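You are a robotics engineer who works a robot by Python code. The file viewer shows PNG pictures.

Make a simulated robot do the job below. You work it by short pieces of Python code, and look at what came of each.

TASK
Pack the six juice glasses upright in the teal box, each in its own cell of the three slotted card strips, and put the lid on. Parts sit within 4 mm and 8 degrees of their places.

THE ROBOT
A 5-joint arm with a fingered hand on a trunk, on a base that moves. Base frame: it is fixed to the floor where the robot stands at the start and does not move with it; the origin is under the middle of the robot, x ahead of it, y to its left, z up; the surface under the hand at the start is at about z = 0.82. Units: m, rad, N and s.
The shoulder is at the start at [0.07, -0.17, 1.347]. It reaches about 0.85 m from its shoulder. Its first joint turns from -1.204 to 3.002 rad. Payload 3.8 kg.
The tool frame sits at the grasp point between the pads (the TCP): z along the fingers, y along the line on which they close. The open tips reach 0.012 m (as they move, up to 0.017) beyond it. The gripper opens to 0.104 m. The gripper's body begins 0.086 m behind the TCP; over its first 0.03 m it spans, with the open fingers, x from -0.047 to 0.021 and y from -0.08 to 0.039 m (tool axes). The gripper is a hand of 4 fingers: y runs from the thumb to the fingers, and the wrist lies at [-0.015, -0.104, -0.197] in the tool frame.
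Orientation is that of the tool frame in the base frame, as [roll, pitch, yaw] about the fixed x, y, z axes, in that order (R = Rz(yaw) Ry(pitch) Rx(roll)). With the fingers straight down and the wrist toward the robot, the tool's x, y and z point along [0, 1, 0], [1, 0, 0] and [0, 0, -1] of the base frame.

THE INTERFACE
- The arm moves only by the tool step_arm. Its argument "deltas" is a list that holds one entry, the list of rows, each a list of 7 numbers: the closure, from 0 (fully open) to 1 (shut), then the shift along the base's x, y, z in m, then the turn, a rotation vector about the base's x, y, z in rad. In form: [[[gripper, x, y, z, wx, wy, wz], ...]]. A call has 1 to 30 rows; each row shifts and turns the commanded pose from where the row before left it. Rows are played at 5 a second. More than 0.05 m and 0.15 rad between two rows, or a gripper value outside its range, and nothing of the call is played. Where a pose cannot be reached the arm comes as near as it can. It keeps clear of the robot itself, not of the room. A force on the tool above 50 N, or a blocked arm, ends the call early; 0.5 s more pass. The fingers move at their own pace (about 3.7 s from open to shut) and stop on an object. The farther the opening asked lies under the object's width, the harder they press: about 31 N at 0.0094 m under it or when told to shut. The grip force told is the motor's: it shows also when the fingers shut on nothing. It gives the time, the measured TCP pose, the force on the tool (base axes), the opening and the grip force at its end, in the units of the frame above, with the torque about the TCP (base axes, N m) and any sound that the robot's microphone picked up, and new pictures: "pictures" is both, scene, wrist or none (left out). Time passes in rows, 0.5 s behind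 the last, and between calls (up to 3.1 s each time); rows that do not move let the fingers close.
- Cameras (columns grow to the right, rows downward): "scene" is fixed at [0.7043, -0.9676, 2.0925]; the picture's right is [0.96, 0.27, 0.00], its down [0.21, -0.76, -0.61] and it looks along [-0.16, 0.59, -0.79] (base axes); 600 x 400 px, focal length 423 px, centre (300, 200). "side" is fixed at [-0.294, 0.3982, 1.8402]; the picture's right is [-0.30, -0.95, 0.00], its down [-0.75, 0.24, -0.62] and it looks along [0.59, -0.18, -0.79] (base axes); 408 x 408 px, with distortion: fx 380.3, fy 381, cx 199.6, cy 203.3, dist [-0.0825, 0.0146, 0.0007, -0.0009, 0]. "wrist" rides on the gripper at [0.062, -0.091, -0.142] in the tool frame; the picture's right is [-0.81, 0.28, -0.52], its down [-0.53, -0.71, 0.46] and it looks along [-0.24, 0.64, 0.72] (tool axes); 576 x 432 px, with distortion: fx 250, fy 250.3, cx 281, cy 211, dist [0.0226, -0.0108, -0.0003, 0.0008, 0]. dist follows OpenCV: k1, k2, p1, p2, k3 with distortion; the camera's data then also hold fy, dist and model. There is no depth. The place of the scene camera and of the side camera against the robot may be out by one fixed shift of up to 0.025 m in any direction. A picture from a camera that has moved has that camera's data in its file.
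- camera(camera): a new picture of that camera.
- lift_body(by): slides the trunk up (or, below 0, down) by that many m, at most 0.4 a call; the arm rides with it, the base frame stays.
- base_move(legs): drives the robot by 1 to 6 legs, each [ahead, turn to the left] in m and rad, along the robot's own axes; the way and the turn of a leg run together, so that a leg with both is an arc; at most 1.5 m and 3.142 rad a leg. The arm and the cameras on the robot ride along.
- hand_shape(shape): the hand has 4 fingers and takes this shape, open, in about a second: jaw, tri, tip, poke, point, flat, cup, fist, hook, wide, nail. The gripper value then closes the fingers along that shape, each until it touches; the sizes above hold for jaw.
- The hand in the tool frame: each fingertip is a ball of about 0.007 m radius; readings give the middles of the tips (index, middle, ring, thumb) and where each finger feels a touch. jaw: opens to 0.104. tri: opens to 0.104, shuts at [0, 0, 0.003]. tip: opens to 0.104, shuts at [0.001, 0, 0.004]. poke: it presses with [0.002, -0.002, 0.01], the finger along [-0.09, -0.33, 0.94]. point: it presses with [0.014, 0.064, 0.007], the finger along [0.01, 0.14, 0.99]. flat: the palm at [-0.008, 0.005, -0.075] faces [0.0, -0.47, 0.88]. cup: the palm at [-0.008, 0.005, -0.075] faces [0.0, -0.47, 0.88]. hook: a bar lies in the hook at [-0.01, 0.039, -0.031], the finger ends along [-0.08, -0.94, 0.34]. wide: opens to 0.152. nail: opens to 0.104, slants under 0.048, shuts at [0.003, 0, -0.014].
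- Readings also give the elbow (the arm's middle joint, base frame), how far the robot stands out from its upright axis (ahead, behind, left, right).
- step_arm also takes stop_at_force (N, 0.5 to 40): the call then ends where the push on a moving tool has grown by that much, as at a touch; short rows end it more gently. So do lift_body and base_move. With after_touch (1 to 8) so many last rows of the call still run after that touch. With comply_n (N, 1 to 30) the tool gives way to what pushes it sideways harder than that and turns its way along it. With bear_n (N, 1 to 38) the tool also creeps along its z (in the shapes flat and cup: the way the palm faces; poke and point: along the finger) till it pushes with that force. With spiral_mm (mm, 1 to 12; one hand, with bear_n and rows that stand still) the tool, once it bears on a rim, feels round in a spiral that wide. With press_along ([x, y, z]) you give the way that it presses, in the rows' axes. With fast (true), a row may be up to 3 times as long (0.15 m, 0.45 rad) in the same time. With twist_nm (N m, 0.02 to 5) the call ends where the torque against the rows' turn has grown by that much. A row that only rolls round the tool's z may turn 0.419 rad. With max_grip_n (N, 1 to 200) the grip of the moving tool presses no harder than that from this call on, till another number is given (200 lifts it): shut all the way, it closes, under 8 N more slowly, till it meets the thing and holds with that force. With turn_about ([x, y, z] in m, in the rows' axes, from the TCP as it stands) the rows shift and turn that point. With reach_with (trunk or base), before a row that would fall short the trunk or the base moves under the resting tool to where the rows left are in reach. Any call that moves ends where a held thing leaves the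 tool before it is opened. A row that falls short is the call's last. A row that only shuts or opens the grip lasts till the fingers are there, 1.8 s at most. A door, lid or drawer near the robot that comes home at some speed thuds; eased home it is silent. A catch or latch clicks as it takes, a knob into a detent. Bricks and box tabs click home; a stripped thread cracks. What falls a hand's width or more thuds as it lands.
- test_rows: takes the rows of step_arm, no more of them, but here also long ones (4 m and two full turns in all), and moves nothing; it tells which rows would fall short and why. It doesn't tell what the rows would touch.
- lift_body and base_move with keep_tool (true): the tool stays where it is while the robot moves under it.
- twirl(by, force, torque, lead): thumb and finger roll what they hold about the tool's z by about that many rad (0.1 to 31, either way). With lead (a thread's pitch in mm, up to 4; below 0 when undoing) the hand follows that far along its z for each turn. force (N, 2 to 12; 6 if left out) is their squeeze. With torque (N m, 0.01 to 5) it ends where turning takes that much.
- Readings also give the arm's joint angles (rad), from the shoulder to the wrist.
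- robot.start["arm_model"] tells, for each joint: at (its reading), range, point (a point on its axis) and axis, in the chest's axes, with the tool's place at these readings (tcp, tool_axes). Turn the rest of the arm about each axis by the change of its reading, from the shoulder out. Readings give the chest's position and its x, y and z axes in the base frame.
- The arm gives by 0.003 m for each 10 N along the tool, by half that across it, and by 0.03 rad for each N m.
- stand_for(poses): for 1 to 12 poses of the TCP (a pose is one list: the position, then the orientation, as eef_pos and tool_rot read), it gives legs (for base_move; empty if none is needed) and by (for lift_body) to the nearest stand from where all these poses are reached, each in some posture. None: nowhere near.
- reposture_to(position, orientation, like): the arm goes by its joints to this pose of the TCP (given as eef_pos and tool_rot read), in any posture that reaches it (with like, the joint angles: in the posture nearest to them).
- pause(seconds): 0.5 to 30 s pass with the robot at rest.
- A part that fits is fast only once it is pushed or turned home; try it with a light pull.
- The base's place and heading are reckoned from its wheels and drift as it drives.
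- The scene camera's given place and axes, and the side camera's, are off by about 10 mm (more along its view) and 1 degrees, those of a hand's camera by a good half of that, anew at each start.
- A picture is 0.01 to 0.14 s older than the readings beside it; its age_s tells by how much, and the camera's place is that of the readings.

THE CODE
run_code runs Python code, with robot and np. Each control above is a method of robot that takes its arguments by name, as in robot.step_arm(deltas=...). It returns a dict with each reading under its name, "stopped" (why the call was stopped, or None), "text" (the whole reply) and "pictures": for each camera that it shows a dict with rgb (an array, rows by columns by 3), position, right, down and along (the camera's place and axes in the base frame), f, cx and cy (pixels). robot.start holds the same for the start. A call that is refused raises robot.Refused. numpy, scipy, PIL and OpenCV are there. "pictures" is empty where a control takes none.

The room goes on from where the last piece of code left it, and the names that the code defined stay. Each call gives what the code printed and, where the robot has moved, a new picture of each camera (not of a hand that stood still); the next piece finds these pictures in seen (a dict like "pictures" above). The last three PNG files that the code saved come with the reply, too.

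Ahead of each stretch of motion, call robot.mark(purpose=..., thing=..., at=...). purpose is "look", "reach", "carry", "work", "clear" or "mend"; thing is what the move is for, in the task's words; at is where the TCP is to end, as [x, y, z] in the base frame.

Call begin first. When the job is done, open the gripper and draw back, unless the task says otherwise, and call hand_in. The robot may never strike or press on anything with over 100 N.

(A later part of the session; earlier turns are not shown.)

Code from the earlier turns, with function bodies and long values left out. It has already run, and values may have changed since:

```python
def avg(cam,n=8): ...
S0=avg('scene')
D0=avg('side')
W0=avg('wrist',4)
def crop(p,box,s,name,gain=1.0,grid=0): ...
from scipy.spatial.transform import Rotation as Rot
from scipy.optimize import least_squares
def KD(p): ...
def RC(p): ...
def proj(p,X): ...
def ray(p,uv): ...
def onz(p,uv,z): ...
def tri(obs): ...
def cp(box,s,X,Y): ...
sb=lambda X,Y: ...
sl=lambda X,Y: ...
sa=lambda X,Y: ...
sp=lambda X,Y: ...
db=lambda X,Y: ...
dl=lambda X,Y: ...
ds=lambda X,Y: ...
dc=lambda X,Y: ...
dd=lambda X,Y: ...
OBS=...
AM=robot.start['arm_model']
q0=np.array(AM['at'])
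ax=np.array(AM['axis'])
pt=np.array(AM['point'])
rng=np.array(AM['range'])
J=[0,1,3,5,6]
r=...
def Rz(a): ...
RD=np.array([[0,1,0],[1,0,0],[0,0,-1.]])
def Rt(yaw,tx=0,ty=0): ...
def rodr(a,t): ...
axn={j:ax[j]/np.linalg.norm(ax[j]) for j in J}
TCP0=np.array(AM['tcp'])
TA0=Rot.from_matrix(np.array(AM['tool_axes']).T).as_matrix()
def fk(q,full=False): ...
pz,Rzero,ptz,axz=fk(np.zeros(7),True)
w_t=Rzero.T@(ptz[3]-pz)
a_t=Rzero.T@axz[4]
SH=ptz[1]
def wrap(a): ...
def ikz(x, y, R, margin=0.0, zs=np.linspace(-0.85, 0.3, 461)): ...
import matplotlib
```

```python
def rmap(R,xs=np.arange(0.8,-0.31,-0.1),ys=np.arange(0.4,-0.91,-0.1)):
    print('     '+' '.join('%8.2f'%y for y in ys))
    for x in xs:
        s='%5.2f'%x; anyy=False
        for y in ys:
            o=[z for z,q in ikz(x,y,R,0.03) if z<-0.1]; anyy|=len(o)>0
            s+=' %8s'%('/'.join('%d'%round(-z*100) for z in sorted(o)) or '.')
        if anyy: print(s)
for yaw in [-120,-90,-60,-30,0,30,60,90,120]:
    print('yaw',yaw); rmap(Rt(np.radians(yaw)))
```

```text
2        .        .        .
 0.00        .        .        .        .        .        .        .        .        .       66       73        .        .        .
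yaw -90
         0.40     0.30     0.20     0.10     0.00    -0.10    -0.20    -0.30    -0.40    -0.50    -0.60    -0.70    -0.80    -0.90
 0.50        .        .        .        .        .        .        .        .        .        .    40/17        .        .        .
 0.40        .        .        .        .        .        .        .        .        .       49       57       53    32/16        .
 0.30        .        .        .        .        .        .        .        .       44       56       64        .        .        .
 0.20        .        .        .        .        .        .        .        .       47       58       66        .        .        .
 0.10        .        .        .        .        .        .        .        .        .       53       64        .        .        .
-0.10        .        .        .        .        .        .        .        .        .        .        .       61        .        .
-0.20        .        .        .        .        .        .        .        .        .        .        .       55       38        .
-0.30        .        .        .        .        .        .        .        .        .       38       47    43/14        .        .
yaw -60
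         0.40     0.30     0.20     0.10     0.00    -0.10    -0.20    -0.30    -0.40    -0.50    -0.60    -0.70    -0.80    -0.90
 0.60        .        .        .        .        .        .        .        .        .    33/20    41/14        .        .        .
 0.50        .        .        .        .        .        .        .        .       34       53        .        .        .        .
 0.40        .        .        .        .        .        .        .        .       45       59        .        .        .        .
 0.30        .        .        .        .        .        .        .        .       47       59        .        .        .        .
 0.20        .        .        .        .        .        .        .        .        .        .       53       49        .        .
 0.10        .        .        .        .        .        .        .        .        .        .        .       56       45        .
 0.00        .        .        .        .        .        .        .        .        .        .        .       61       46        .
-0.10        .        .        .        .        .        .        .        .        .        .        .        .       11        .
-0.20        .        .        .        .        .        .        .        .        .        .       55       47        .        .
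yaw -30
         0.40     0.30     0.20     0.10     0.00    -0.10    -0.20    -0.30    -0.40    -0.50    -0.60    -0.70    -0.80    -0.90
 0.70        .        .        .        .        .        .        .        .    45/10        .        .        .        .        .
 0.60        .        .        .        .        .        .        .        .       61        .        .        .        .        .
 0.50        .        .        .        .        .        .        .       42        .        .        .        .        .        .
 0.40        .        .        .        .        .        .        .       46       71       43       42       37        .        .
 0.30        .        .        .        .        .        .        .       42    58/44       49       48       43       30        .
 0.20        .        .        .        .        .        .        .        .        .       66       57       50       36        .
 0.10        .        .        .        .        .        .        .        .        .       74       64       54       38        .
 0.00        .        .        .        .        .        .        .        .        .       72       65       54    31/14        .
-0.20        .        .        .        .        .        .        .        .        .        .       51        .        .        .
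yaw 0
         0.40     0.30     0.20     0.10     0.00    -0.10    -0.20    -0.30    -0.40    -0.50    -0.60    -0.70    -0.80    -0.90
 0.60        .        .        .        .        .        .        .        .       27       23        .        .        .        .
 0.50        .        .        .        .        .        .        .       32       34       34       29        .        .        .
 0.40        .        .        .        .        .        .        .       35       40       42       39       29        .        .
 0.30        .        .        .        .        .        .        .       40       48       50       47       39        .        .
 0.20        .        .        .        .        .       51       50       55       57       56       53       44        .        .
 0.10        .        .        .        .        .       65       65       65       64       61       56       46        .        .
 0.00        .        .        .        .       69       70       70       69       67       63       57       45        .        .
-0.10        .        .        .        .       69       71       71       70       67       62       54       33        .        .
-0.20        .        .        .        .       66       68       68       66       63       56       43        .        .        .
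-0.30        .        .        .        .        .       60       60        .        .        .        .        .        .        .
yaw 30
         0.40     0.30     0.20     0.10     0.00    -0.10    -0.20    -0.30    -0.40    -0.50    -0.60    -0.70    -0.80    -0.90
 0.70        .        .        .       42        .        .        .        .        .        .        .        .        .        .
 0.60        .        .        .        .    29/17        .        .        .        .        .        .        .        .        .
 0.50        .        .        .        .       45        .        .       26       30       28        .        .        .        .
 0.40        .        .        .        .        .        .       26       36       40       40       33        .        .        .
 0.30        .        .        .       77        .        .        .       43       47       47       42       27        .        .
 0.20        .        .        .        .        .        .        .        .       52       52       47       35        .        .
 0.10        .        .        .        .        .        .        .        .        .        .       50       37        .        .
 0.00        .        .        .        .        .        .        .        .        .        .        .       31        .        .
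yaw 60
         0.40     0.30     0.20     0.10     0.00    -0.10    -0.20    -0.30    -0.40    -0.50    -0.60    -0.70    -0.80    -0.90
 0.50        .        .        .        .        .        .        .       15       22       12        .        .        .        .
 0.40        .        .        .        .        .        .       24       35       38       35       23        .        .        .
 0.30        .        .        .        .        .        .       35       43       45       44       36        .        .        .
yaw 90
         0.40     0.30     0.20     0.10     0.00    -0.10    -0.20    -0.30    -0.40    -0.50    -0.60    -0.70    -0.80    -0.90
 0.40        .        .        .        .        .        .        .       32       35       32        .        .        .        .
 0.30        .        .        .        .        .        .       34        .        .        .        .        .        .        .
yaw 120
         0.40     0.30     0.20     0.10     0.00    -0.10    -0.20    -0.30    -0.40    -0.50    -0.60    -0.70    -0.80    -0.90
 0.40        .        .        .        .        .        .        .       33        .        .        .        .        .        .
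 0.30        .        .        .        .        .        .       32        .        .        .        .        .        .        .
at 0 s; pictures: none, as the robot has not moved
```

```python
import time
for yaw in [-180,-150,-120,150]:
    print('yaw',yaw); rmap(Rt(np.radians(yaw)),ys=np.arange(0.1,-0.91,-0.1))
t=time.time()
for (x,y,yaw) in [(0.3,-0.5,0),(0.3,-0.5,30),(0.3,-0.5,60),(0.4,-0.4,90),(0.3,-0.6,-30),(0.2,-0.7,-60),(0.4,-0.4,-60),(0.4,-0.5,-90),(0.3,-0.4,-90),(0.7,-0.4,-30),(0.5,-0.3,-30),(0.7,0.1,30)]:
    print(x,y,yaw,[(round(z,3),q[J].round(2),fk(q)[2][2].round(2)) for z,q in ikz(x,y,Rt(np.radians(yaw)))])
print((time.time()-t)/11)
# table and robot geometry
for n,uv in [('tab -x+y',sa(278,90)),('tab -x-y',sp(42,877)),('tab +x+y',(410,100)),('tab +x -y',sp(897,900)),('sign BR',sp(658,625)),('sign base back',sp(890,683))]: print(n,onz(S0,uv,0.795))
print('sign TR',onz(S0,sp(905,520),1.075),'pot top',onz(S0,sp(542,713),1.0),onz(S0,sp(710,750),0.98),'pot bottom',onz(S0,sp(547,790),0.8))
for n,uv in [('base1',sp(308,170)),('base2',sp(35,345)),('base3',sp(100,490)),('col',sp(160,395)),('col',sp(235,240)),('col',sp(85,375))]: print(n,onz(S0,uv,0.2),onz(S0,uv,0.28))
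for n,uv in [('b',(270,312)),('b',(224,327)),('b',(204,370)),('b',(293,322))]: print(n,onz(D0,uv,0.2),onz(D0,uv,0.28))
print('leg foot',onz(D0,(114,386),-0.02),'cart wheels',onz(S0,(62,180),0),onz(S0,(81,104),0), 'shelf',onz(S0,(138,395),0.0),onz(S0,(138,395),0.8))
```

```text
yaw -180
         0.10     0.00    -0.10    -0.20    -0.30    -0.40    -0.50    -0.60    -0.70    -0.80    -0.90
 0.50        .       46        .        .       50        .        .        .        .        .        .
 0.00        .        .        .        .        .        .        .        .        .       10        .
-0.10        .        .        .        .        .        .        .        .        .       11        .
yaw -150
         0.10     0.00    -0.10    -0.20    -0.30    -0.40    -0.50    -0.60    -0.70    -0.80    -0.90
 0.40        .        .        .        .        .        .       50       44        .        .        .
 0.30        .        .        .        .        .       60       65       60       47        .        .
 0.20        .        .        .        .        .       69       72        .        .    36/13        .
 0.10        .        .        .        .        .       74        .        .        .        .        .
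 0.00        .        .        .        .       54       76        .        .        .        .        .
-0.10        .        .        .        .        .       76        .        .        .        .        .
-0.20        .        .        .        .        .       73        .        .        .        .        .
yaw -120
         0.10     0.00    -0.10    -0.20    -0.30    -0.40    -0.50    -0.60    -0.70    -0.80    -0.90
 0.40        .        .        .        .        .        .       45       50    42/18        .        .
 0.30        .        .        .        .        .        .       59       63       56    38/13        .
 0.20        .        .        .        .        .       53       65       69        .        .        .
 0.10        .        .        .        .        .       55       67       72        .        .        .
 0.00        .        .        .        .        .        .       66       73        .        .        .
yaw 150
         0.10     0.00    -0.10    -0.20    -0.30    -0.40    -0.50    -0.60    -0.70    -0.80    -0.90
 0.20        .       63        .        .        .        .        .        .        .        .        .
 0.10        .       69        .        .        .        .        .        .        .        .        .
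 0.00        .       71        .        .        .        .        .        .        .        .        .
-0.10        .       70        .        .        .        .        .        .        .        .        .
-0.20        .       64        .        .        .        .        .        .        .        .        .
0.3 -0.5 0 [(np.float64(-0.496), array([-0.93,  1.34,  1.62, -0.05,  1.34]), array([ 0.03, -0.5 , -0.07]))]
0.3 -0.5 30 [(np.float64(-0.47), array([-1.01,  1.52,  1.47,  0.4 ,  1.08]), array([ 0.07, -0.51, -0.03]))]
0.3 -0.5 60 [(np.float64(-0.436), array([-1.12,  1.72,  1.34,  0.79,  0.81]), array([ 0.13, -0.5 , -0.  ]))]
0.4 -0.4 90 [(np.float64(-0.354), array([-1.05,  2.15,  1.45,  0.92,  0.76]), array([ 0.25, -0.45,  0.07]))]
0.3 -0.6 -30 [(np.float64(-0.483), array([-0.94,  1.42,  1.47, -0.21,  1.84]), array([ 0.05, -0.5 , -0.05]))]
0.2 -0.7 -60 [(np.float64(-0.49), array([-1.11,  1.41,  1.26, -0.25,  2.33]), array([ 0.04, -0.5 , -0.05]))]
0.4 -0.4 -60 [(np.float64(-0.453), array([-0.16,  0.61,  1.97, -1.53,  1.24]), array([ 0.05, -0.36, -0.28]))]
0.4 -0.5 -90 [(np.float64(-0.494), array([ 0.01,  0.65,  1.55, -1.55,  1.57]), array([ 0.1 , -0.37, -0.27]))]
0.3 -0.4 -90 [(np.float64(-0.436), array([-0.32,  0.67,  2.17, -1.92,  1.77]), array([ 0.01, -0.38, -0.26]))]
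0.7 -0.4 -30 [(np.float64(-0.451), array([ 0.9 ,  0.32,  0.46, -0.77,  0.33]), array([ 0.34, -0.28, -0.18])), (np.float64(-0.105), array([ 1.25,  0.38,  1.02, -1.66,  0.2 ]), array([ 0.38, -0.3 , -0.07]))]
0.5 -0.3 -30 [(np.float64(-0.422), array([ 0.1 ,  0.34,  1.91, -1.46,  0.59]), array([ 0.13, -0.28, -0.32]))]
0.7 0.1 30 [(np.float64(-0.418), array([ 1.03, -0.34,  0.33, -0.76, -0.29]), array([ 0.36, -0.06, -0.14])), (np.float64(-0.127), array([ 1.26, -0.39,  0.89, -1.54, -0.19]), array([ 0.38, -0.04, -0.07]))]
0.0017241998152299361
tab -x+y [0.1765 0.6543 0.795 ]
tab -x-y [ 0.2607 -0.7707  0.795 ]
tab +x+y [0.7732 0.702  0.795 ]
tab +x -y [ 0.8551 -0.6194  0.795 ]
sign BR [ 0.643  -0.4698  0.795 ]
sign base back [ 0.8258 -0.466   0.795 ]
sign TR [ 0.7923 -0.4672  1.075 ] pot top [ 0.5949 -0.6249  1.    ] [ 0.7036 -0.6121  0.98  ] pot bottom [ 0.5941 -0.6154  0.8   ]
base1 [-0.002  0.253  0.2  ] [0.0278 0.2014 0.28  ]
base2 [-0.2391 -0.1003  0.2   ] [-0.1992 -0.1369  0.28  ]
base3 [-0.0729 -0.2615  0.2   ] [-0.0401 -0.2913  0.28  ]
col [-0.0559 -0.1232  0.2   ] [-0.0238 -0.1589  0.28  ]
col [-0.0546  0.1184  0.2   ] [-0.0225  0.0725  0.28  ]
col [-0.1587 -0.1227  0.2   ] [-0.1222 -0.1584  0.28  ]
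b [ 0.2459 -0.1044  0.2   ] [ 0.2195 -0.0799  0.28  ]
b [0.244  0.1168 0.2   ] [0.2178 0.1305 0.28  ]
b [0.0966 0.2564 0.2   ] [0.0775 0.2633 0.28  ]
b [ 0.1709 -0.1837  0.2   ] [ 0.1482 -0.1553  0.28  ]
leg foot [ 0.2021  0.6541 -0.02  ] cart wheels [-1.2544  0.3164  0.    ] [-1.5659  1.0066  0.    ] shelf [-0.1415 -0.7142  0.    ] [ 0.1818 -0.8111  0.8   ]
at 0 s; pictures: none, as the robot has not moved
```

```python
ZS=np.linspace(-0.6,-0.2,81)
def rel(b,x,y):
    c,s=np.cos(b[2]),np.sin(b[2]); dx,dy=x-b[0],y-b[1]; return c*dx+s*dy,-s*dx+c*dy
def marg(q): return min(min(q[j]-rng[j,0],rng[j,1]-q[j]) for j in J)
def jac(q):
    p,R,pts,axs=fk(q,True); return np.array([np.r_[np.cross(a,p-o),a] for a,o in zip(axs,pts)]).T
def nullv(q):
    u,s,v=np.linalg.svd(jac(q)); return u[:,5],s[-1]
def slope(q):
    n,_=nullv(q); return np.hypot(n[0],n[1])/abs(n[2])
def sols(b,x,y,yaw,ty=0,tx=0,zmin=-0.53,zmax=-0.27,m=0.04):
    xr,yr=rel(b,x,y)
    return [(z,q) for z,q in ikz(xr,yr,Rt(yaw-b[2],tx,ty),m,ZS) if zmin<z<zmax]
d2r=np.pi/180
t=time.time(); res=[]
picks=[(0.347,0.577),(0.291,0.573),(0.234,0.571)]; places=[(0.322,0.308,3.5),(0.320,0.342,93.5),(0.324,0.274,93.5)]
for th in range(-10,121,10):
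  for xr in np.arange(0.15,0.56,0.05):
    for yr in np.arange(-0.75,-0.3,0.05):
        c,s=np.cos(th*d2r),np.sin(th*d2r); b=(0.322-(c*xr-s*yr),0.308-(s*xr+c*yr),th*d2r)
        if b[0]>0.05: continue
        tys=[]
        for pk,pl in zip(picks[::-1],places[::-1]):
            ok=None
            for ty in [0,8,-8,16,-16]:
                A=[1 for f in (0,180) for z,q in sols(b,pl[0],pl[1],(pl[2]+f)*d2r,ty*d2r) if slope(q)<2.5]
                if not A: continue
                B=[1 for f in (0,180) for z,q in sols(b,pk[0],pk[1],(3.5+f)*d2r,ty*d2r) if slope(q)<3.5]
                if B: ok=ty;break
            if ok is None: break
            tys.append(ok)
        if len(tys)==3: res.append((th,round(xr,2),round(yr,2),np.round(b[:2],2),tys))
print(time.time()-t,len(res))
for r in res:
    if max(map(abs,r[4]))<=8: print(*r)
```

```text
9.49551248550415 61
-10 0.45 -0.65 [-0.01  1.03] [-8, -8, -8]
-10 0.45 -0.6 [-0.02  0.98] [-8, -8, 0]
-10 0.45 -0.55 [-0.03  0.93] [-8, 0, 0]
-10 0.5 -0.6 [-0.07  0.99] [0, 0, -8]
-10 0.5 -0.55 [-0.07  0.94] [0, 0, 0]
0 0.45 -0.65 [-0.13  0.96] [0, 0, 0]
0 0.45 -0.6 [-0.13  0.91] [0, 0, 0]
0 0.45 -0.55 [-0.13  0.86] [0, 0, 0]
0 0.5 -0.6 [-0.18  0.91] [8, 8, 0]
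10 0.4 -0.7 [-0.19  0.93] [0, -8, 0]
10 0.4 -0.65 [-0.18  0.88] [-8, -8, 0]
10 0.4 -0.6 [-0.18  0.83] [-8, -8, 0]
10 0.4 -0.55 [-0.17  0.78] [-8, 0, 0]
10 0.45 -0.7 [-0.24  0.92] [8, 0, -8]
10 0.45 -0.65 [-0.23  0.87] [0, 0, 0]
10 0.45 -0.6 [-0.23  0.82] [0, 0, 0]
10 0.45 -0.55 [-0.22  0.77] [0, 8, 8]
20 0.3 -0.75 [-0.22  0.91] [-8, -8, 0]
20 0.35 -0.75 [-0.26  0.89] [0, 0, 0]
20 0.35 -0.55 [-0.2   0.71] [-8, 8, 8]
20 0.4 -0.7 [-0.29  0.83] [0, 0, 0]
20 0.4 -0.65 [-0.28  0.78] [0, 0, 8]
20 0.4 -0.55 [-0.24  0.69] [-8, 8, 8]
20 0.45 -0.65 [-0.32  0.76] [8, 8, 8]
20 0.45 -0.6 [-0.31  0.72] [8, 8, 8]
30 0.3 -0.6 [-0.24  0.68] [-8, -8, 8]
30 0.35 -0.6 [-0.28  0.65] [-8, 8, 8]
30 0.4 -0.7 [-0.37  0.71] [8, 8, 8]
40 0.25 -0.6 [-0.26  0.61] [-8, -8, -8]
40 0.3 -0.6 [-0.29  0.57] [0, -8, -8]
40 0.3 -0.55 [-0.26  0.54] [0, 0, 0]
40 0.35 -0.55 [-0.3  0.5] [8, 0, 0]
50 0.25 -0.55 [-0.26  0.47] [0, 0, 0]
50 0.3 -0.55 [-0.29  0.43] [8, 0, 0]
60 0.3 -0.55 [-0.3   0.32] [8, 8, 8]
70 0.25 -0.55 [-0.28  0.26] [8, 0, 8]
at 0 s; pictures: none, as the robot has not moved
```

```python
G=[(0.468,0.176),(0.394,0.0745),(0.308,0.127),(0.300,0.0186),(0.570,-0.103),(0.762,-0.554)]
def best(b,x,y,yaws,ty=0,**k):
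    o=[(slope(q),z,yw,q) for yw in yaws for z,q in sols(b,x,y,yw*d2r,ty*d2r,**k)]
    return min(o,key=lambda t:t[0]) if o else None
def fmt(o): return '   --    ' if o is None else '%s%2d/%.1f/%.2f'%('A' if o[3][1]>1.0 else 'B',-o[1]*100,min(o[0],9.9),marg(o[3]))
for th in range(0,71,5):
  for xr in np.arange(0.24,0.5,0.03):
    for yr in np.arange(-0.66,-0.42,0.03):
        c,s=np.cos(th*d2r),np.sin(th*d2r); b=(0.322-(c*xr-s*yr),0.308-(s*xr+c*yr),th*d2r)
        o=[best(b,*pk,[3.5]) for pk in picks]+[best(b,pl[0],pl[1],[pl[2],pl[2]-180]) for pl in places]
        if sum(x is None for x in o)>0: continue
        g=[best(b,*gg,np.arange(-60,61,15)+th,zmin=-0.47,zmax=-0.25) is not None for gg in G[:5]]
        print(th,'%.2f %.2f'%(xr,yr),np.round(b[:2],2),' '.join(map(fmt,o)),sum(g),fmt(best(b,0.556,0.552,[-9])))
print('cart',onz(S0,(100,62),1.0),onz(S0,(100,62),0.6),onz(S0,(122,15),1.0),onz(S0,(122,15),0.5),onz(S0,(15,142),0.5),onz(S0,(122,112),0.15))
```

```text
0 0.45 -0.66 [-0.13  0.97] A35/0.7/0.25 A39/0.7/0.24 A43/0.8/0.23 A27/2.1/0.24 B52/1.4/0.72 B48/1.9/0.31 0    --    
0 0.45 -0.63 [-0.13  0.94] A34/0.7/0.25 A37/0.7/0.24 A41/0.9/0.23 A31/1.6/0.24 B52/1.4/0.85 B51/1.6/0.48 0    --    
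0 0.45 -0.60 [-0.13  0.91] A33/0.6/0.26 A36/0.7/0.24 A39/1.0/0.23 A34/1.3/0.24 B50/1.5/0.71 B52/1.4/0.68 0    --    
0 0.45 -0.57 [-0.13  0.88] A32/0.6/0.20 A34/0.7/0.25 A37/1.0/0.18 A35/1.1/0.24 B48/1.7/0.57 B51/1.4/0.87 0    --    
0 0.45 -0.54 [-0.13  0.85] A30/0.6/0.08 A32/0.7/0.19 A34/1.0/0.07 A37/1.0/0.24 B45/2.0/0.40 B50/1.5/0.74 1    --    
0 0.48 -0.63 [-0.16  0.94] A32/0.7/0.26 A36/0.7/0.25 A39/0.8/0.23 A27/1.9/0.24 B47/1.8/0.74 B45/2.2/0.58 0    --    
0 0.48 -0.60 [-0.16  0.91] A31/0.6/0.21 A34/0.7/0.25 A37/0.8/0.24 A30/1.5/0.24 B45/2.0/0.60 B47/1.9/0.74 0    --    
0 0.48 -0.57 [-0.16  0.88] A30/0.6/0.11 A33/0.6/0.26 A35/0.8/0.22 A32/1.2/0.24 B43/2.3/0.45 B47/1.9/0.75 0    --    
5 0.45 -0.66 [-0.18  0.93] A34/0.6/0.22 A37/0.6/0.22 A40/0.8/0.22 A29/1.8/0.22 B50/1.6/0.80 B46/2.1/0.42 0    --    
5 0.45 -0.63 [-0.18  0.9 ] A34/0.5/0.21 A36/0.6/0.22 A39/0.8/0.22 A32/1.4/0.22 B49/1.6/0.72 B49/1.7/0.57 0    --    
5 0.45 -0.60 [-0.18  0.87] A33/0.5/0.20 A35/0.5/0.22 A37/0.8/0.22 A35/1.2/0.22 B48/1.7/0.59 B50/1.6/0.74 0    --    
5 0.45 -0.57 [-0.18  0.84] A32/0.4/0.09 A34/0.5/0.21 A35/0.7/0.16 A36/1.0/0.22 B45/2.0/0.45 B50/1.6/0.76 1    --    
5 0.48 -0.63 [-0.21  0.89] A32/0.6/0.20 A35/0.5/0.22 A37/0.7/0.22 A29/1.7/0.22 B44/2.4/0.59 B43/2.6/0.68 0    --    
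5 0.48 -0.60 [-0.21  0.86] A32/0.5/0.12 A34/0.5/0.21 A36/0.6/0.22 A31/1.3/0.22 B42/2.6/0.46 B44/2.3/0.74 0    --    
10 0.42 -0.66 [-0.21  0.89] A35/0.5/0.17 A38/0.5/0.19 A40/0.8/0.21 A34/1.4/0.21 B52/1.4/0.79 B50/1.7/0.39 0    --    
10 0.42 -0.63 [-0.2   0.86] A35/0.4/0.16 A37/0.5/0.18 A39/0.8/0.21 A36/1.1/0.21 B52/1.4/0.72 B52/1.5/0.55 0    --    
10 0.45 -0.66 [-0.24  0.88] A34/0.5/0.16 A36/0.5/0.18 A39/0.6/0.20 A31/1.6/0.20 B47/1.9/0.71 B45/2.4/0.52 0    --    
10 0.45 -0.63 [-0.23  0.85] A34/0.4/0.15 A36/0.4/0.17 A37/0.6/0.19 A33/1.3/0.20 B47/2.0/0.60 B47/2.0/0.64 0    --    
10 0.45 -0.60 [-0.23  0.82] A34/0.3/0.10 A35/0.3/0.16 A36/0.5/0.18 A35/1.1/0.20 B45/2.1/0.48 B48/1.8/0.77 0    --    
10 0.48 -0.66 [-0.27  0.87] A32/0.5/0.15 A35/0.4/0.17 A37/0.5/0.19 A27/2.0/0.20 B39/3.6/0.53 B36/5.6/0.67 0    --    
10 0.48 -0.63 [-0.26  0.85] A33/0.4/0.11 A35/0.3/0.16 A36/0.4/0.18 A30/1.5/0.20 B39/3.6/0.43 B40/3.5/0.67 0    --    
15 0.42 -0.66 [-0.25  0.84] A36/0.3/0.11 A37/0.3/0.14 A39/0.5/0.17 A35/1.3/0.19 B50/1.7/0.73 B48/1.9/0.46 0    --    
15 0.42 -0.63 [-0.25  0.81] A36/0.2/0.09 A37/0.2/0.12 A38/0.5/0.16 A37/1.0/0.19 B50/1.7/0.62 B51/1.6/0.60 0    --    
15 0.42 -0.60 [-0.24  0.78] A36/0.2/0.06 A37/0.1/0.10 A36/0.3/0.13 A39/0.9/0.19 B48/1.8/0.50 B52/1.5/0.76 1    --    
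15 0.45 -0.66 [-0.28  0.83] A35/0.4/0.09 A37/0.3/0.12 A38/0.4/0.15 A32/1.4/0.18 B44/2.5/0.58 B43/2.8/0.59 0    --    
15 0.45 -0.63 [-0.28  0.8 ] A35/0.3/0.07 A37/0.2/0.10 A37/0.3/0.13 A34/1.1/0.18 B44/2.5/0.48 B45/2.3/0.70 0    --    
20 0.39 -0.66 [-0.27  0.79] A38/0.2/0.05 A39/0.2/0.09 A39/0.4/0.13 A38/1.1/0.18 B52/1.4/0.75 B52/1.6/0.40 0    --    
25 0.36 -0.51 [-0.22  0.62] B49/3.9/0.67 B43/3.9/0.42 B35/4.7/0.07 A44/0.7/0.18 A38/1.0/0.10 A36/1.3/0.06 4 B38/5.5/0.75
25 0.39 -0.51 [-0.25  0.61] B47/4.2/0.65 B42/4.4/0.48 B34/5.8/0.13 A43/0.6/0.15 A34/1.3/0.15 B52/1.5/0.44 4    --    
25 0.42 -0.51 [-0.27  0.59] B45/4.8/0.64 B40/5.2/0.50 B31/7.6/0.12 A41/0.5/0.12 A30/1.6/0.20 B48/2.0/0.32 3    --    
30 0.39 -0.54 [-0.29  0.58] B51/3.4/0.70 B46/3.4/0.69 B39/3.8/0.34 A43/0.5/0.12 A33/1.4/0.16 A31/1.8/0.13 3    --    
30 0.42 -0.54 [-0.31  0.57] B49/3.7/0.69 B44/3.8/0.67 B37/4.6/0.37 A41/0.4/0.08 A29/1.9/0.22 B49/1.9/0.39 3    --    
35 0.33 -0.54 [-0.26  0.56] B49/2.8/0.76 B44/2.9/0.52 B36/3.5/0.18 A46/0.7/0.16 A39/1.0/0.10 A38/1.2/0.06 4 B40/3.7/0.75
35 0.36 -0.54 [-0.28  0.54] B47/3.1/0.75 B42/3.3/0.55 B34/4.3/0.21 A44/0.5/0.11 A37/1.1/0.14 A36/1.3/0.10 4    --    
35 0.39 -0.54 [-0.31  0.53] B45/3.5/0.73 B40/3.9/0.49 B31/6.0/0.12 A43/0.4/0.06 A33/1.4/0.18 A33/1.6/0.14 4    --    
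40 0.30 -0.54 [-0.25  0.53] B48/2.5/0.75 B42/2.7/0.45 B34/3.8/0.11 A48/0.9/0.19 A42/0.8/0.09 A41/1.0/0.05 4 B43/2.9/0.72
40 0.33 -0.54 [-0.28  0.51] B46/2.8/0.70 B40/3.2/0.44 B31/5.1/0.05 A46/0.6/0.12 A40/1.0/0.12 A39/1.1/0.08 4    --    
40 0.36 -0.57 [-0.32  0.51] B51/2.6/0.78 B46/2.7/0.70 B39/3.1/0.41 A44/0.4/0.06 A35/1.3/0.16 A34/1.6/0.12 4    --    
45 0.27 -0.54 [-0.25  0.5 ] B47/2.2/0.70 B41/2.5/0.42 B32/3.9/0.05 A50/1.3/0.23 A44/0.7/0.07 A44/0.8/0.04 4 B45/2.3/0.67
45 0.30 -0.57 [-0.29  0.5 ] B51/2.1/0.84 B46/2.2/0.66 B39/2.6/0.34 A47/0.7/0.13 A41/0.9/0.11 A40/1.1/0.08 4 B37/4.4/0.54
45 0.33 -0.57 [-0.31  0.48] B49/2.3/0.83 B44/2.5/0.61 B37/3.2/0.31 A46/0.4/0.05 A38/1.1/0.14 A38/1.2/0.10 4    --    
50 0.27 -0.57 [-0.29  0.47] B51/1.9/0.86 B46/2.0/0.62 B39/2.5/0.31 A49/0.9/0.15 A43/0.8/0.10 A43/1.0/0.07 4 B40/3.2/0.47
50 0.30 -0.57 [-0.31  0.44] B49/2.1/0.81 B44/2.4/0.56 B36/3.1/0.24 A47/0.5/0.05 A41/0.9/0.13 A41/1.0/0.09 4    --    
55 0.24 -0.57 [-0.28  0.44] B51/1.7/0.85 B46/1.9/0.60 B39/2.4/0.29 A51/1.4/0.20 A45/0.7/0.10 A45/0.8/0.07 4 B43/2.6/0.38
55 0.27 -0.57 [-0.3   0.41] B49/1.9/0.80 B44/2.1/0.54 B36/2.9/0.22 A48/0.6/0.06 A44/0.8/0.12 A44/0.9/0.09 4 B30/9.9/0.62
60 0.24 -0.57 [-0.29  0.39] B50/1.7/0.80 B45/1.9/0.55 B38/2.6/0.22 A50/0.9/0.08 A46/0.7/0.12 A46/0.8/0.09 4 B37/4.2/0.46
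cart [-0.561  0.329  1.   ] [-1.0242  0.8037  0.6   ] [-0.6687  0.6995  1.    ] [-1.2971  1.4624  0.5   ] [-1.1838  0.171   0.5   ] [-1.0837  0.8679  0.15  ]
at 0 s; pictures: none, as the robot has not moved
```

```python
def fmap(yaw,xs,ys,ty=0,tx=0):
    print('yaw',yaw,'   '+' '.join('%12.2f'%y for y in ys))
    for x in xs:
        print('%8.2f '%x+' '.join('%12s'%fmt(best((0,0,0),x,y,[yaw],ty,tx=tx*d2r,zmin=-0.6,zmax=-0.2,m=0.0)) for y in ys))
fmap(90,np.arange(0.46,0.33,-0.03),np.arange(-0.32,-0.6,-0.04))
fmap(78,np.arange(0.43,0.28,-0.03),np.arange(-0.48,-0.68,-0.04))
fmap(45,np.arange(0.52,0.18,-0.05),np.arange(-0.36,-0.7,-0.05))
fmap(20,np.arange(0.32,-0.04,-0.05),np.arange(-0.41,-0.8,-0.05))
fmap(0,np.arange(0.47,-0.04,-0.05),np.arange(-0.41,-0.8,-0.05))
crop(S0,(0,0,260,400),3,'a.png',1.5)
crop(W0,(0,0,576,432),2,'b.png',1.5)
```

```text
yaw 90           -0.32        -0.36        -0.40        -0.44        -0.48        -0.52        -0.56
    0.46 A20/4.2/0.21 A24/2.8/0.26 A25/2.5/0.26 A24/2.7/0.22 A20/3.9/0.21       --           --    
    0.43 A28/2.0/0.28 A30/1.7/0.22 A31/1.6/0.17 A30/1.7/0.14 A28/2.1/0.11 A24/3.1/0.11       --    
    0.40 A33/1.5/0.21 A35/1.3/0.15 A35/1.2/0.10 A34/1.3/0.07 A33/1.5/0.05 A30/1.9/0.03 A24/3.5/0.04
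    0.37 A37/1.1/0.13 A38/1.0/0.08 A38/1.0/0.04 A38/1.0/0.01       --           --           --    
    0.34 A39/0.9/0.07 A41/0.8/0.02       --           --           --           --           --    
yaw 78           -0.48        -0.52        -0.56        -0.60        -0.64        -0.68
    0.43 A29/1.8/0.17 A25/2.5/0.17       --           --           --           --    
    0.40 A33/1.4/0.11 A31/1.7/0.10 A26/2.7/0.11       --           --           --    
    0.37 A37/1.1/0.06 A34/1.4/0.05 A31/1.9/0.05 A23/4.2/0.07       --           --    
    0.34 A40/0.9/0.01 A38/1.1/0.00 A34/1.5/0.00 A28/2.5/0.01       --           --    
    0.31       --           --           --           --           --           --    
yaw 45           -0.36        -0.41        -0.46        -0.51        -0.56        -0.61        -0.66
    0.52 A21/2.4/0.31 A22/2.3/0.37 A21/2.8/0.40       --           --           --           --    
    0.47 A30/1.4/0.35 A31/1.4/0.32 A30/1.5/0.30 A28/1.9/0.29 A22/3.2/0.31       --           --    
    0.42 A36/1.0/0.27 A37/1.0/0.24 A36/1.1/0.23 A34/1.3/0.22 A31/1.7/0.23 A23/3.4/0.25       --    
    0.37 A40/0.8/0.19 A41/0.8/0.18 A41/0.8/0.17 A39/1.0/0.17 A36/1.2/0.17 A31/1.9/0.19       --    
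    0.32 A44/0.7/0.13 A45/0.6/0.12 A44/0.7/0.11 A43/0.8/0.11 A41/1.0/0.12 A36/1.4/0.13 A28/2.9/0.16
    0.27 A47/0.6/0.06 A48/0.5/0.06 A47/0.5/0.06 A46/0.6/0.07 A44/0.8/0.08 A40/1.2/0.09 A33/2.1/0.11
    0.22       --     A50/0.4/0.00 A50/0.4/0.01 A48/0.5/0.02 A46/0.7/0.03 A42/1.0/0.05 A36/1.7/0.07
yaw 20           -0.41        -0.46        -0.51        -0.56        -0.61        -0.66        -0.71        -0.76
    0.32 A46/0.7/0.18 A47/0.7/0.18 A46/0.7/0.18 A44/0.8/0.19 A41/1.0/0.20 A36/1.5/0.21 A27/3.5/0.23       --    
    0.27 A49/0.6/0.15 A50/0.6/0.15 A49/0.6/0.16 A47/0.7/0.17 A45/0.9/0.17 A40/1.3/0.19 A32/2.5/0.20       --    
    0.22 A52/0.5/0.11 A52/0.5/0.12 A52/0.5/0.13 A50/0.6/0.14 A47/0.8/0.15 A42/1.2/0.17 A35/2.2/0.18       --    
    0.17 A55/0.4/0.08 A55/0.4/0.09 A54/0.5/0.11 A52/0.6/0.12 A49/0.8/0.13 A44/1.2/0.15 A37/2.1/0.16       --    
    0.12 B57/0.3/0.05 A56/0.3/0.07 A55/0.4/0.08 A53/0.6/0.10 A50/0.8/0.11 A45/1.2/0.13 A38/2.2/0.15       --    
    0.07 B58/0.2/0.02 B57/0.2/0.04 B56/0.4/0.06 A54/0.6/0.08 A51/0.8/0.10 A46/1.3/0.11 A37/2.6/0.14       --    
    0.02       --     B58/0.2/0.02 B57/0.4/0.04 B54/0.6/0.06 A51/0.9/0.08 A45/1.4/0.10 A34/4.1/0.13       --    
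   -0.03       --           --     B56/0.4/0.02 B54/0.7/0.04 A50/1.0/0.06 A43/1.8/0.09 A26/6.8/0.08       --    
yaw 0           -0.41        -0.46        -0.51        -0.56        -0.61        -0.66        -0.71        -0.76
    0.47 A36/0.7/0.23 A36/0.7/0.23 A36/0.9/0.23 A34/1.0/0.23 A31/1.4/0.23 A26/2.3/0.23       --           --    
    0.42 A39/0.7/0.23 A40/0.7/0.23 A40/0.8/0.23 A39/0.9/0.23 A36/1.1/0.23 A32/1.6/0.23 A23/3.6/0.23       --    
    0.37 A42/0.8/0.23 A44/0.8/0.23 A44/0.8/0.23 A43/0.8/0.23 A41/1.0/0.23 A37/1.3/0.23 A30/2.2/0.23       --    
    0.32 A46/0.9/0.23 A47/0.8/0.23 A48/0.7/0.23 A47/0.8/0.23 A44/0.9/0.23 A41/1.1/0.23 A35/1.7/0.23 A21/8.8/0.23
    0.27 A51/0.9/0.23 A51/0.8/0.23 A51/0.7/0.23 A50/0.7/0.23 A48/0.8/0.23 A44/1.0/0.23 A39/1.5/0.23 A28/3.7/0.23
    0.22 B55/0.9/0.23 A55/0.7/0.23 A54/0.7/0.23 A53/0.7/0.23 A51/0.8/0.23 A47/1.0/0.23 A41/1.4/0.23 A32/3.0/0.23
    0.17 B59/0.7/0.23 B58/0.6/0.23 B57/0.6/0.23 A55/0.6/0.23 A53/0.8/0.23 A49/1.0/0.23 A43/1.4/0.23 A34/3.0/0.23
    0.12       --           --           --     B57/0.6/0.23 A54/0.7/0.23 A50/1.0/0.23 A44/1.5/0.23 A34/3.5/0.23
    0.07       --           --           --     B59/0.6/0.23 B55/0.8/0.23 A51/1.1/0.23 A44/1.6/0.23 A31/7.0/0.06
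    0.02       --           --           --     B59/0.6/0.23 B56/0.8/0.23 A51/1.2/0.23 A43/2.0/0.23       --    
   -0.03       --           --           --     B59/0.7/0.23 B55/1.0/0.23 B49/1.5/0.23 A39/3.2/0.10       --
at 0 s; pictures: a.png, b.png
```

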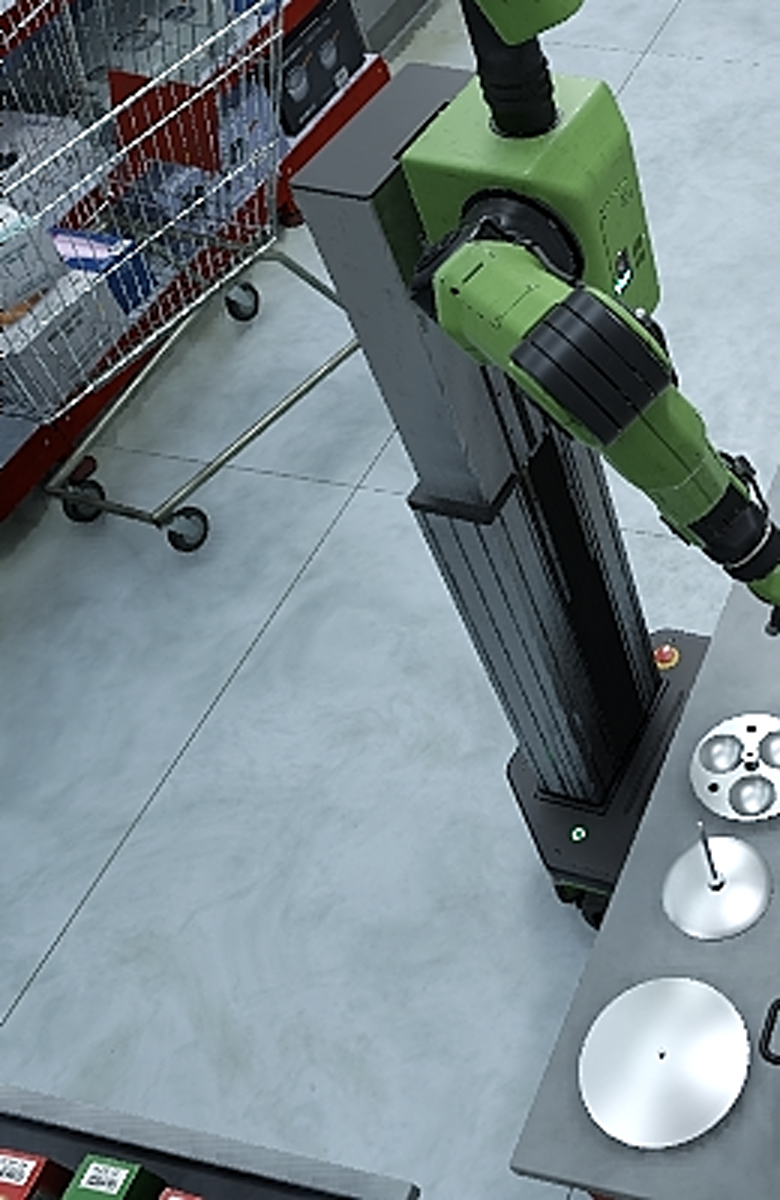

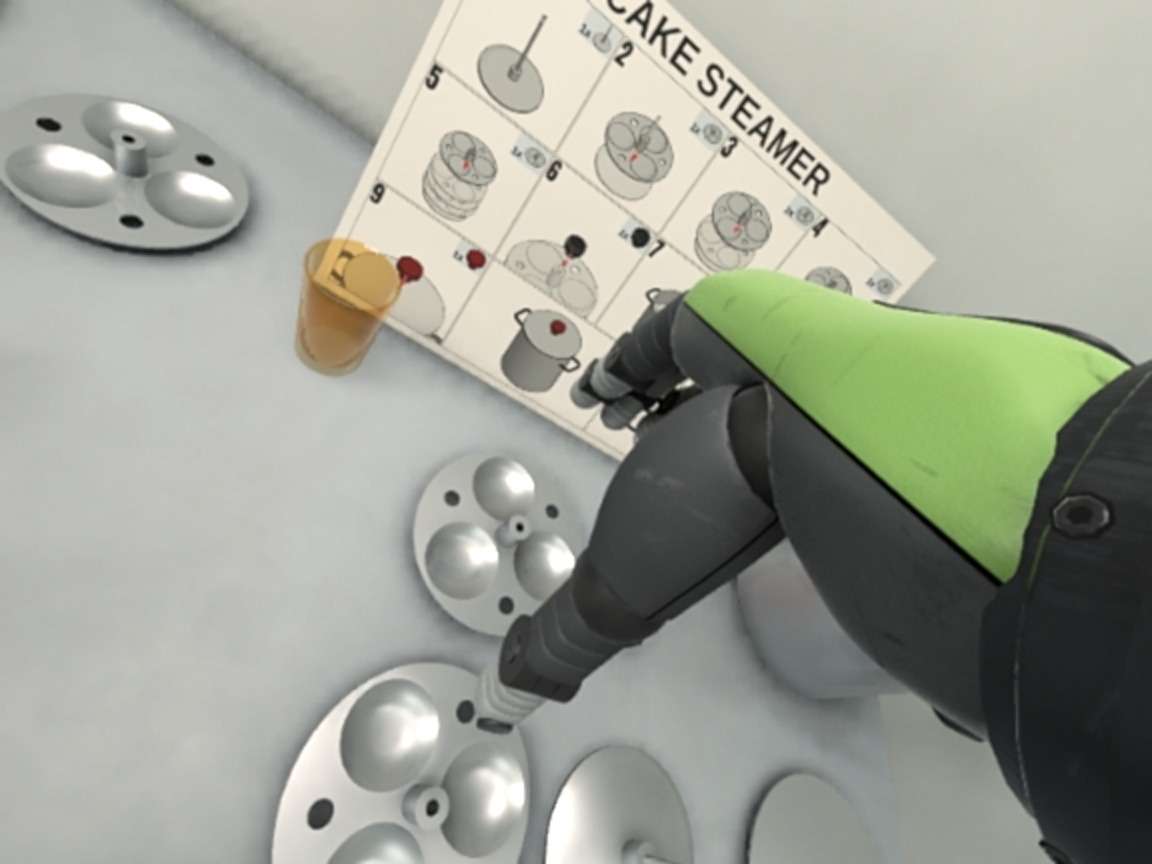

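```python
w2=lambda X,Y:cp((0,0),2,X,Y)
def adj(p,v):
    q=dict(p); R=Rot.from_rotvec(v[3:6]).as_matrix(); q['position']=p['position']+v[:3]
    for k in('right','down','along'): q[k]=R@p[k]
    return q
O={k:{'S':a,'D':b} for k,(a,b) in OBS.items() if k not in('L-y','signTL','g3')}
O['tray2']['W']=w2(128,139); O['g5']['W']=w2(352,274)
O.update({'t2a':{'W':w2(131,221),'S':sa(585,751),'D':dc(257,494)},'t2b':{'W':w2(48,124),'S':sa(660,670),'D':dc(135,488)},'t2c':{'W':w2(205,160),'S':sa(722,765),'D':dc(200,414)},
'tAp':{'W':w2(432,807),'S':sp(359,326)},'tAa':{'W':w2(320,813),'S':sp(362,292)},'tAb':{'W':w2(465,711),'S':sp(413,362)},
'tBp':{'W':w2(519,527),'S':sp(548,361)},'tBa':{'W':w2(452,498),'S':sp(570,328)},'tBb':{'W':w2(552,511),'S':sp(585,417)},'tBc':{'W':w2(506,605),'S':sp(489,383)},
'sTR':{'W':w2(936,259),'S':sp(905,520)},'r5':{'W':w2(476,259),'S':sp(774,246),'D':dc(470,274)},'b6':{'W':w2(640,237),'S':sp(822,307),'D':dc(580,125)},
'r9':{'W':w2(409,269),'S':sp(757,226),'D':dc(427,335)},'b':{'W':w2(575,245),'S':sp(802,282),'D':dc(535,185)},'r7':{'W':w2(558,327),'S':sp(755,338),'D':dc(574,259)}})
st=robot.start; p_s=np.array(st['eef_pos']); R_s=Rot.from_euler('xyz',st['tool_rot']).as_matrix(); tips=np.array(st['fingertips'])@R_s.T+p_s
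print('tips wrist x2',proj(W0,tips)*2+0.5)
def cams0(v): return {'S':adj(S0,np.r_[v[0:3]+v[18:21],v[3:6]]),'D':adj(D0,np.r_[v[6:9]+v[18:21],v[9:12]]),'W':adj(W0,v[12:18])}
def f0(v,out=False):
    C=cams0(v); r=[]; X={}
    for k,o in O.items():
        X[k],e=tri([(C[c],uv) for c,uv in o.items()])
        for c,uv in o.items(): r+=list((proj(C[c],X[k])[0]-uv)/0.4)
        if out: print(k,X[k],np.abs(e).max())
    r+=list((proj(C['S'],tips[3])[0]-sp(391,158))/0.8)+list((proj(C['S'],tips[2])[0]-sp(527,213))/0.8)
    zb=[X[k][2] for k in('box+x+y','box-x+y','box-x-y','box+x-y')]; zl=[X[k][2] for k in('lid+x+y','lid-x+y','lid-x-y','lid+x-y')]; zg=[X[k][2] for k in('g1','g2','g4','g5','g6')]; zt=[X[k][2] for k in('tray1','tray2','tAp','tBp')]; zh=[X[k][2] for k in('t2a','t2b','t2c','tAa','tAb','tBa','tBb','tBc')]
    for z in(zb,zl,zg,zt,zh): r+=list((z-np.mean(z))/0.002)
    r+=[(X[k][2]-0.82)/0.007 for k in('boxb-x-y','lidb-x-y','signBL')]
    r+=list(v/np.r_[[0.01]*3,[0.015]*3,[0.01]*3,[0.015]*3,[0.004]*3,[0.008]*3,[0.015]*3])
    return np.array(r) if not out else X
s0=least_squares(f0,np.zeros(21),loss='soft_l1',x_scale=0.01); print(s0.x.reshape(-1,3),s0.cost); X0=f0(s0.x,True); C0=cams0(s0.x)
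```

```text
tips wrist x2 [[586.085  398.8211]
 [613.7842 418.5091]
 [651.6288 437.6244]
 [500.5663 694.1134]]
[[-0.0009 -0.0065  0.001 ]
 [ 0.0175  0.0102  0.0042]
 [ 0.0033  0.0012 -0.0029]
 [ 0.0019 -0.0028 -0.0039]
 [ 0.     -0.0012 -0.0019]
 [-0.0047  0.0062  0.0005]
 [ 0.0053 -0.0122 -0.0041]] 24.2090651567609
box+x+y [0.3706 0.4062 0.8783] 0.1
box-x+y [0.2371 0.3961 0.8781] 0.2
box-x-y [0.2502 0.1922 0.879 ] 0.1
box+x-y [0.3862 0.2035 0.8773] 0.6
boxb-x-y [0.249  0.1942 0.8179] 0.3
lid+x+y [0.6272 0.6303 0.8707] 0.1
lid-x+y [0.485  0.6534 0.8689] 0.3
lid-x-y [0.4513 0.4414 0.8682] 0.2
lid+x-y [0.5969 0.4204 0.8687] 0.0
lidb-x-y [0.4516 0.4428 0.8187] 0.3
h-y [0.5327 0.491  0.8706] 0.2
h+y [0.5466 0.5823 0.8697] 0.0
L+y [0.3276 0.6556 0.8741] 0.1
S1+y [0.2749 0.6196 0.8733] 0.1
S1-y [0.2832 0.4918 0.8757] 0.0
S2+y [0.2196 0.6167 0.8718] 0.1
S2-y [0.2278 0.489  0.8737] 0.2
g1 [0.4559 0.1717 0.9055] 0.2
g2 [0.3835 0.0722 0.9051] 0.2
g4 [0.2906 0.0175 0.9056] 0.0
g5 [ 0.5579 -0.1029  0.9092] 1.2
g6 [ 0.7524 -0.5527  0.9056] 0.0
tray1 [0.6205 0.2924 0.8521] 0.0
tray2 [0.596  0.0741 0.8511] 0.3
signBL [ 0.6021 -0.0584  0.8264] 0.3
t2a [0.556  0.043  0.8277] 0.4
t2b [0.5878 0.1241 0.8276] 0.1
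t2c [0.6428 0.0562 0.8273] 0.2
tAp [ 0.3263 -0.3001  0.8521] 0.0
tAa [ 0.3086 -0.2529  0.8275] 0.6
tAb [ 0.3757 -0.3077  0.8275] 0.0
tBp [ 0.4911 -0.2887  0.8515] 0.2
tBa [ 0.4962 -0.2389  0.8286] 0.2
tBb [ 0.5318 -0.3185  0.8278] 0.2
tBc [ 0.445  -0.3092  0.8276] 0.5
sTR [ 0.7835 -0.4703  1.0835] 0.5
r5 [ 0.6527 -0.1555  0.8986] 0.3
b6 [ 0.7029 -0.254   0.9743] 0.4
r9 [ 0.6325 -0.1163  0.8666] 0.3
b [ 0.6834 -0.2145  0.9438] 0.5
r7 [ 0.6552 -0.2425  0.8888] 0.1
at 0 s; pictures: none, as the robot has not moved
```

```python
ST={}; LOG=[]
def upd(r,show=True):
    for k,v in r.items():
        if k not in('pictures',): ST[k]=v
    ST['p']=np.array(r['eef_pos']); ST['R']=Rot.from_euler('xyz',r['tool_rot']).as_matrix(); ST['q']=np.array(r['joint angles'])
    ST['c']=np.array(r['chest position']); ST['Rc']=Rot.from_matrix(np.array(r['chest axes']).T).as_matrix(); ST['b']=np.array(r['robot x, y, heading'])
    LOG.append(dict(ST))
    if show: print(' | '.join(l for l in r['text'].split('\n') if not l.startswith(('chest axes','stands out','elbow','shape','chest pos'))))
    return r
upd(robot.start,False)
VIEWS={}
def snap(name,n=3):
    p=avg('wrist',n); p['st']=dict(ST); VIEWS[name]=p; return p
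W0['st']=dict(ST); VIEWS['w0']=W0
robot.mark(purpose='reach',thing='long slotted card strip',at=[0.334,0.559,0.866])
upd(robot.hand_shape(shape='tri'))
TH=93.8*d2r
r=upd(robot.base_move(legs=[[-0.094*TH,TH]]))
print(r['text'])
p=snap('a1'); crop(p,(0,0,576,432),2,'a.png',1.4)
```

```text
clock: 0.9 | eef_pos: [0.4101, -0.2427, 1.0279] | tool_rot: [3.141, 0.0, 1.571] | force: [0.6, -0.2, 0.1] | wrist_torque: [0.02, -0.01, -0.01] | opening: 0.1022 | finger_force: 0.1 | fingertips: [[0.0079, 0.0579, 0.003], [-0.009, 0.0588, 0.0037], [-0.0251, -0.0073, -0.05], [0.0007, -0.0583, 0.0017]] | joint angles: [-0.925, 2.489, 0.0, 2.421, 0.0, -0.85, 2.489] | trunk travel left (down, up): [-0.799, 0.141] | robot x, y, heading: [0.0005, 0.0009, -0.0]
clock: 5.3 | eef_pos: [0.1038, 0.334, 1.0285] | tool_rot: [-3.141, 0.001, -3.036] | force: [-0.2, 0.7, -0.4] | wrist_torque: [-0.02, 0.02, 0.0] | opening: 0.1022 | finger_force: 0.0 | fingertips: [[0.0079, 0.0579, 0.003], [-0.009, 0.0588, 0.0037], [-0.0251, -0.0075, -0.0554], [0.0004, -0.0607, 0.0026]] | joint angles: [-0.927, 2.491, 0.0, 2.419, 0.0, -0.85, 2.491] | trunk travel left (down, up): [-0.799, 0.141] | robot x, y, heading: [-0.0985, -0.1017, 1.679]
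clock: 5.3
eef_pos: [0.1038, 0.334, 1.0285]
tool_rot: [-3.141, 0.001, -3.036]
force: [-0.2, 0.7, -0.4]
wrist_torque: [-0.02, 0.02, 0.0]
opening: 0.1022
finger_force: 0.0
shape: tri
fingertips: [[0.0079, 0.0579, 0.003], [-0.009, 0.0588, 0.0037], [-0.0251, -0.0075, -0.0554], [0.0004, -0.0607, 0.0026]]
joint angles: [-0.927, 2.491, 0.0, 2.419, 0.0, -0.85, 2.491]
elbow: [0.246, 0.2454, 1.4846]
trunk travel left (down, up): [-0.799, 0.141]
robot x, y, heading: [-0.0985, -0.1017, 1.679]
stands out: [0.487, 0.272, 0.309, 0.452]
chest position: [-0.0958, -0.0999, 1.347]
chest axes: [[-0.1048, 0.9945, 0.0], [-0.9945, -0.1048, 0.0004], [0.0004, 0.0, 1.0]]
at 5 s; pictures: scene, wrist, side, a.png
```

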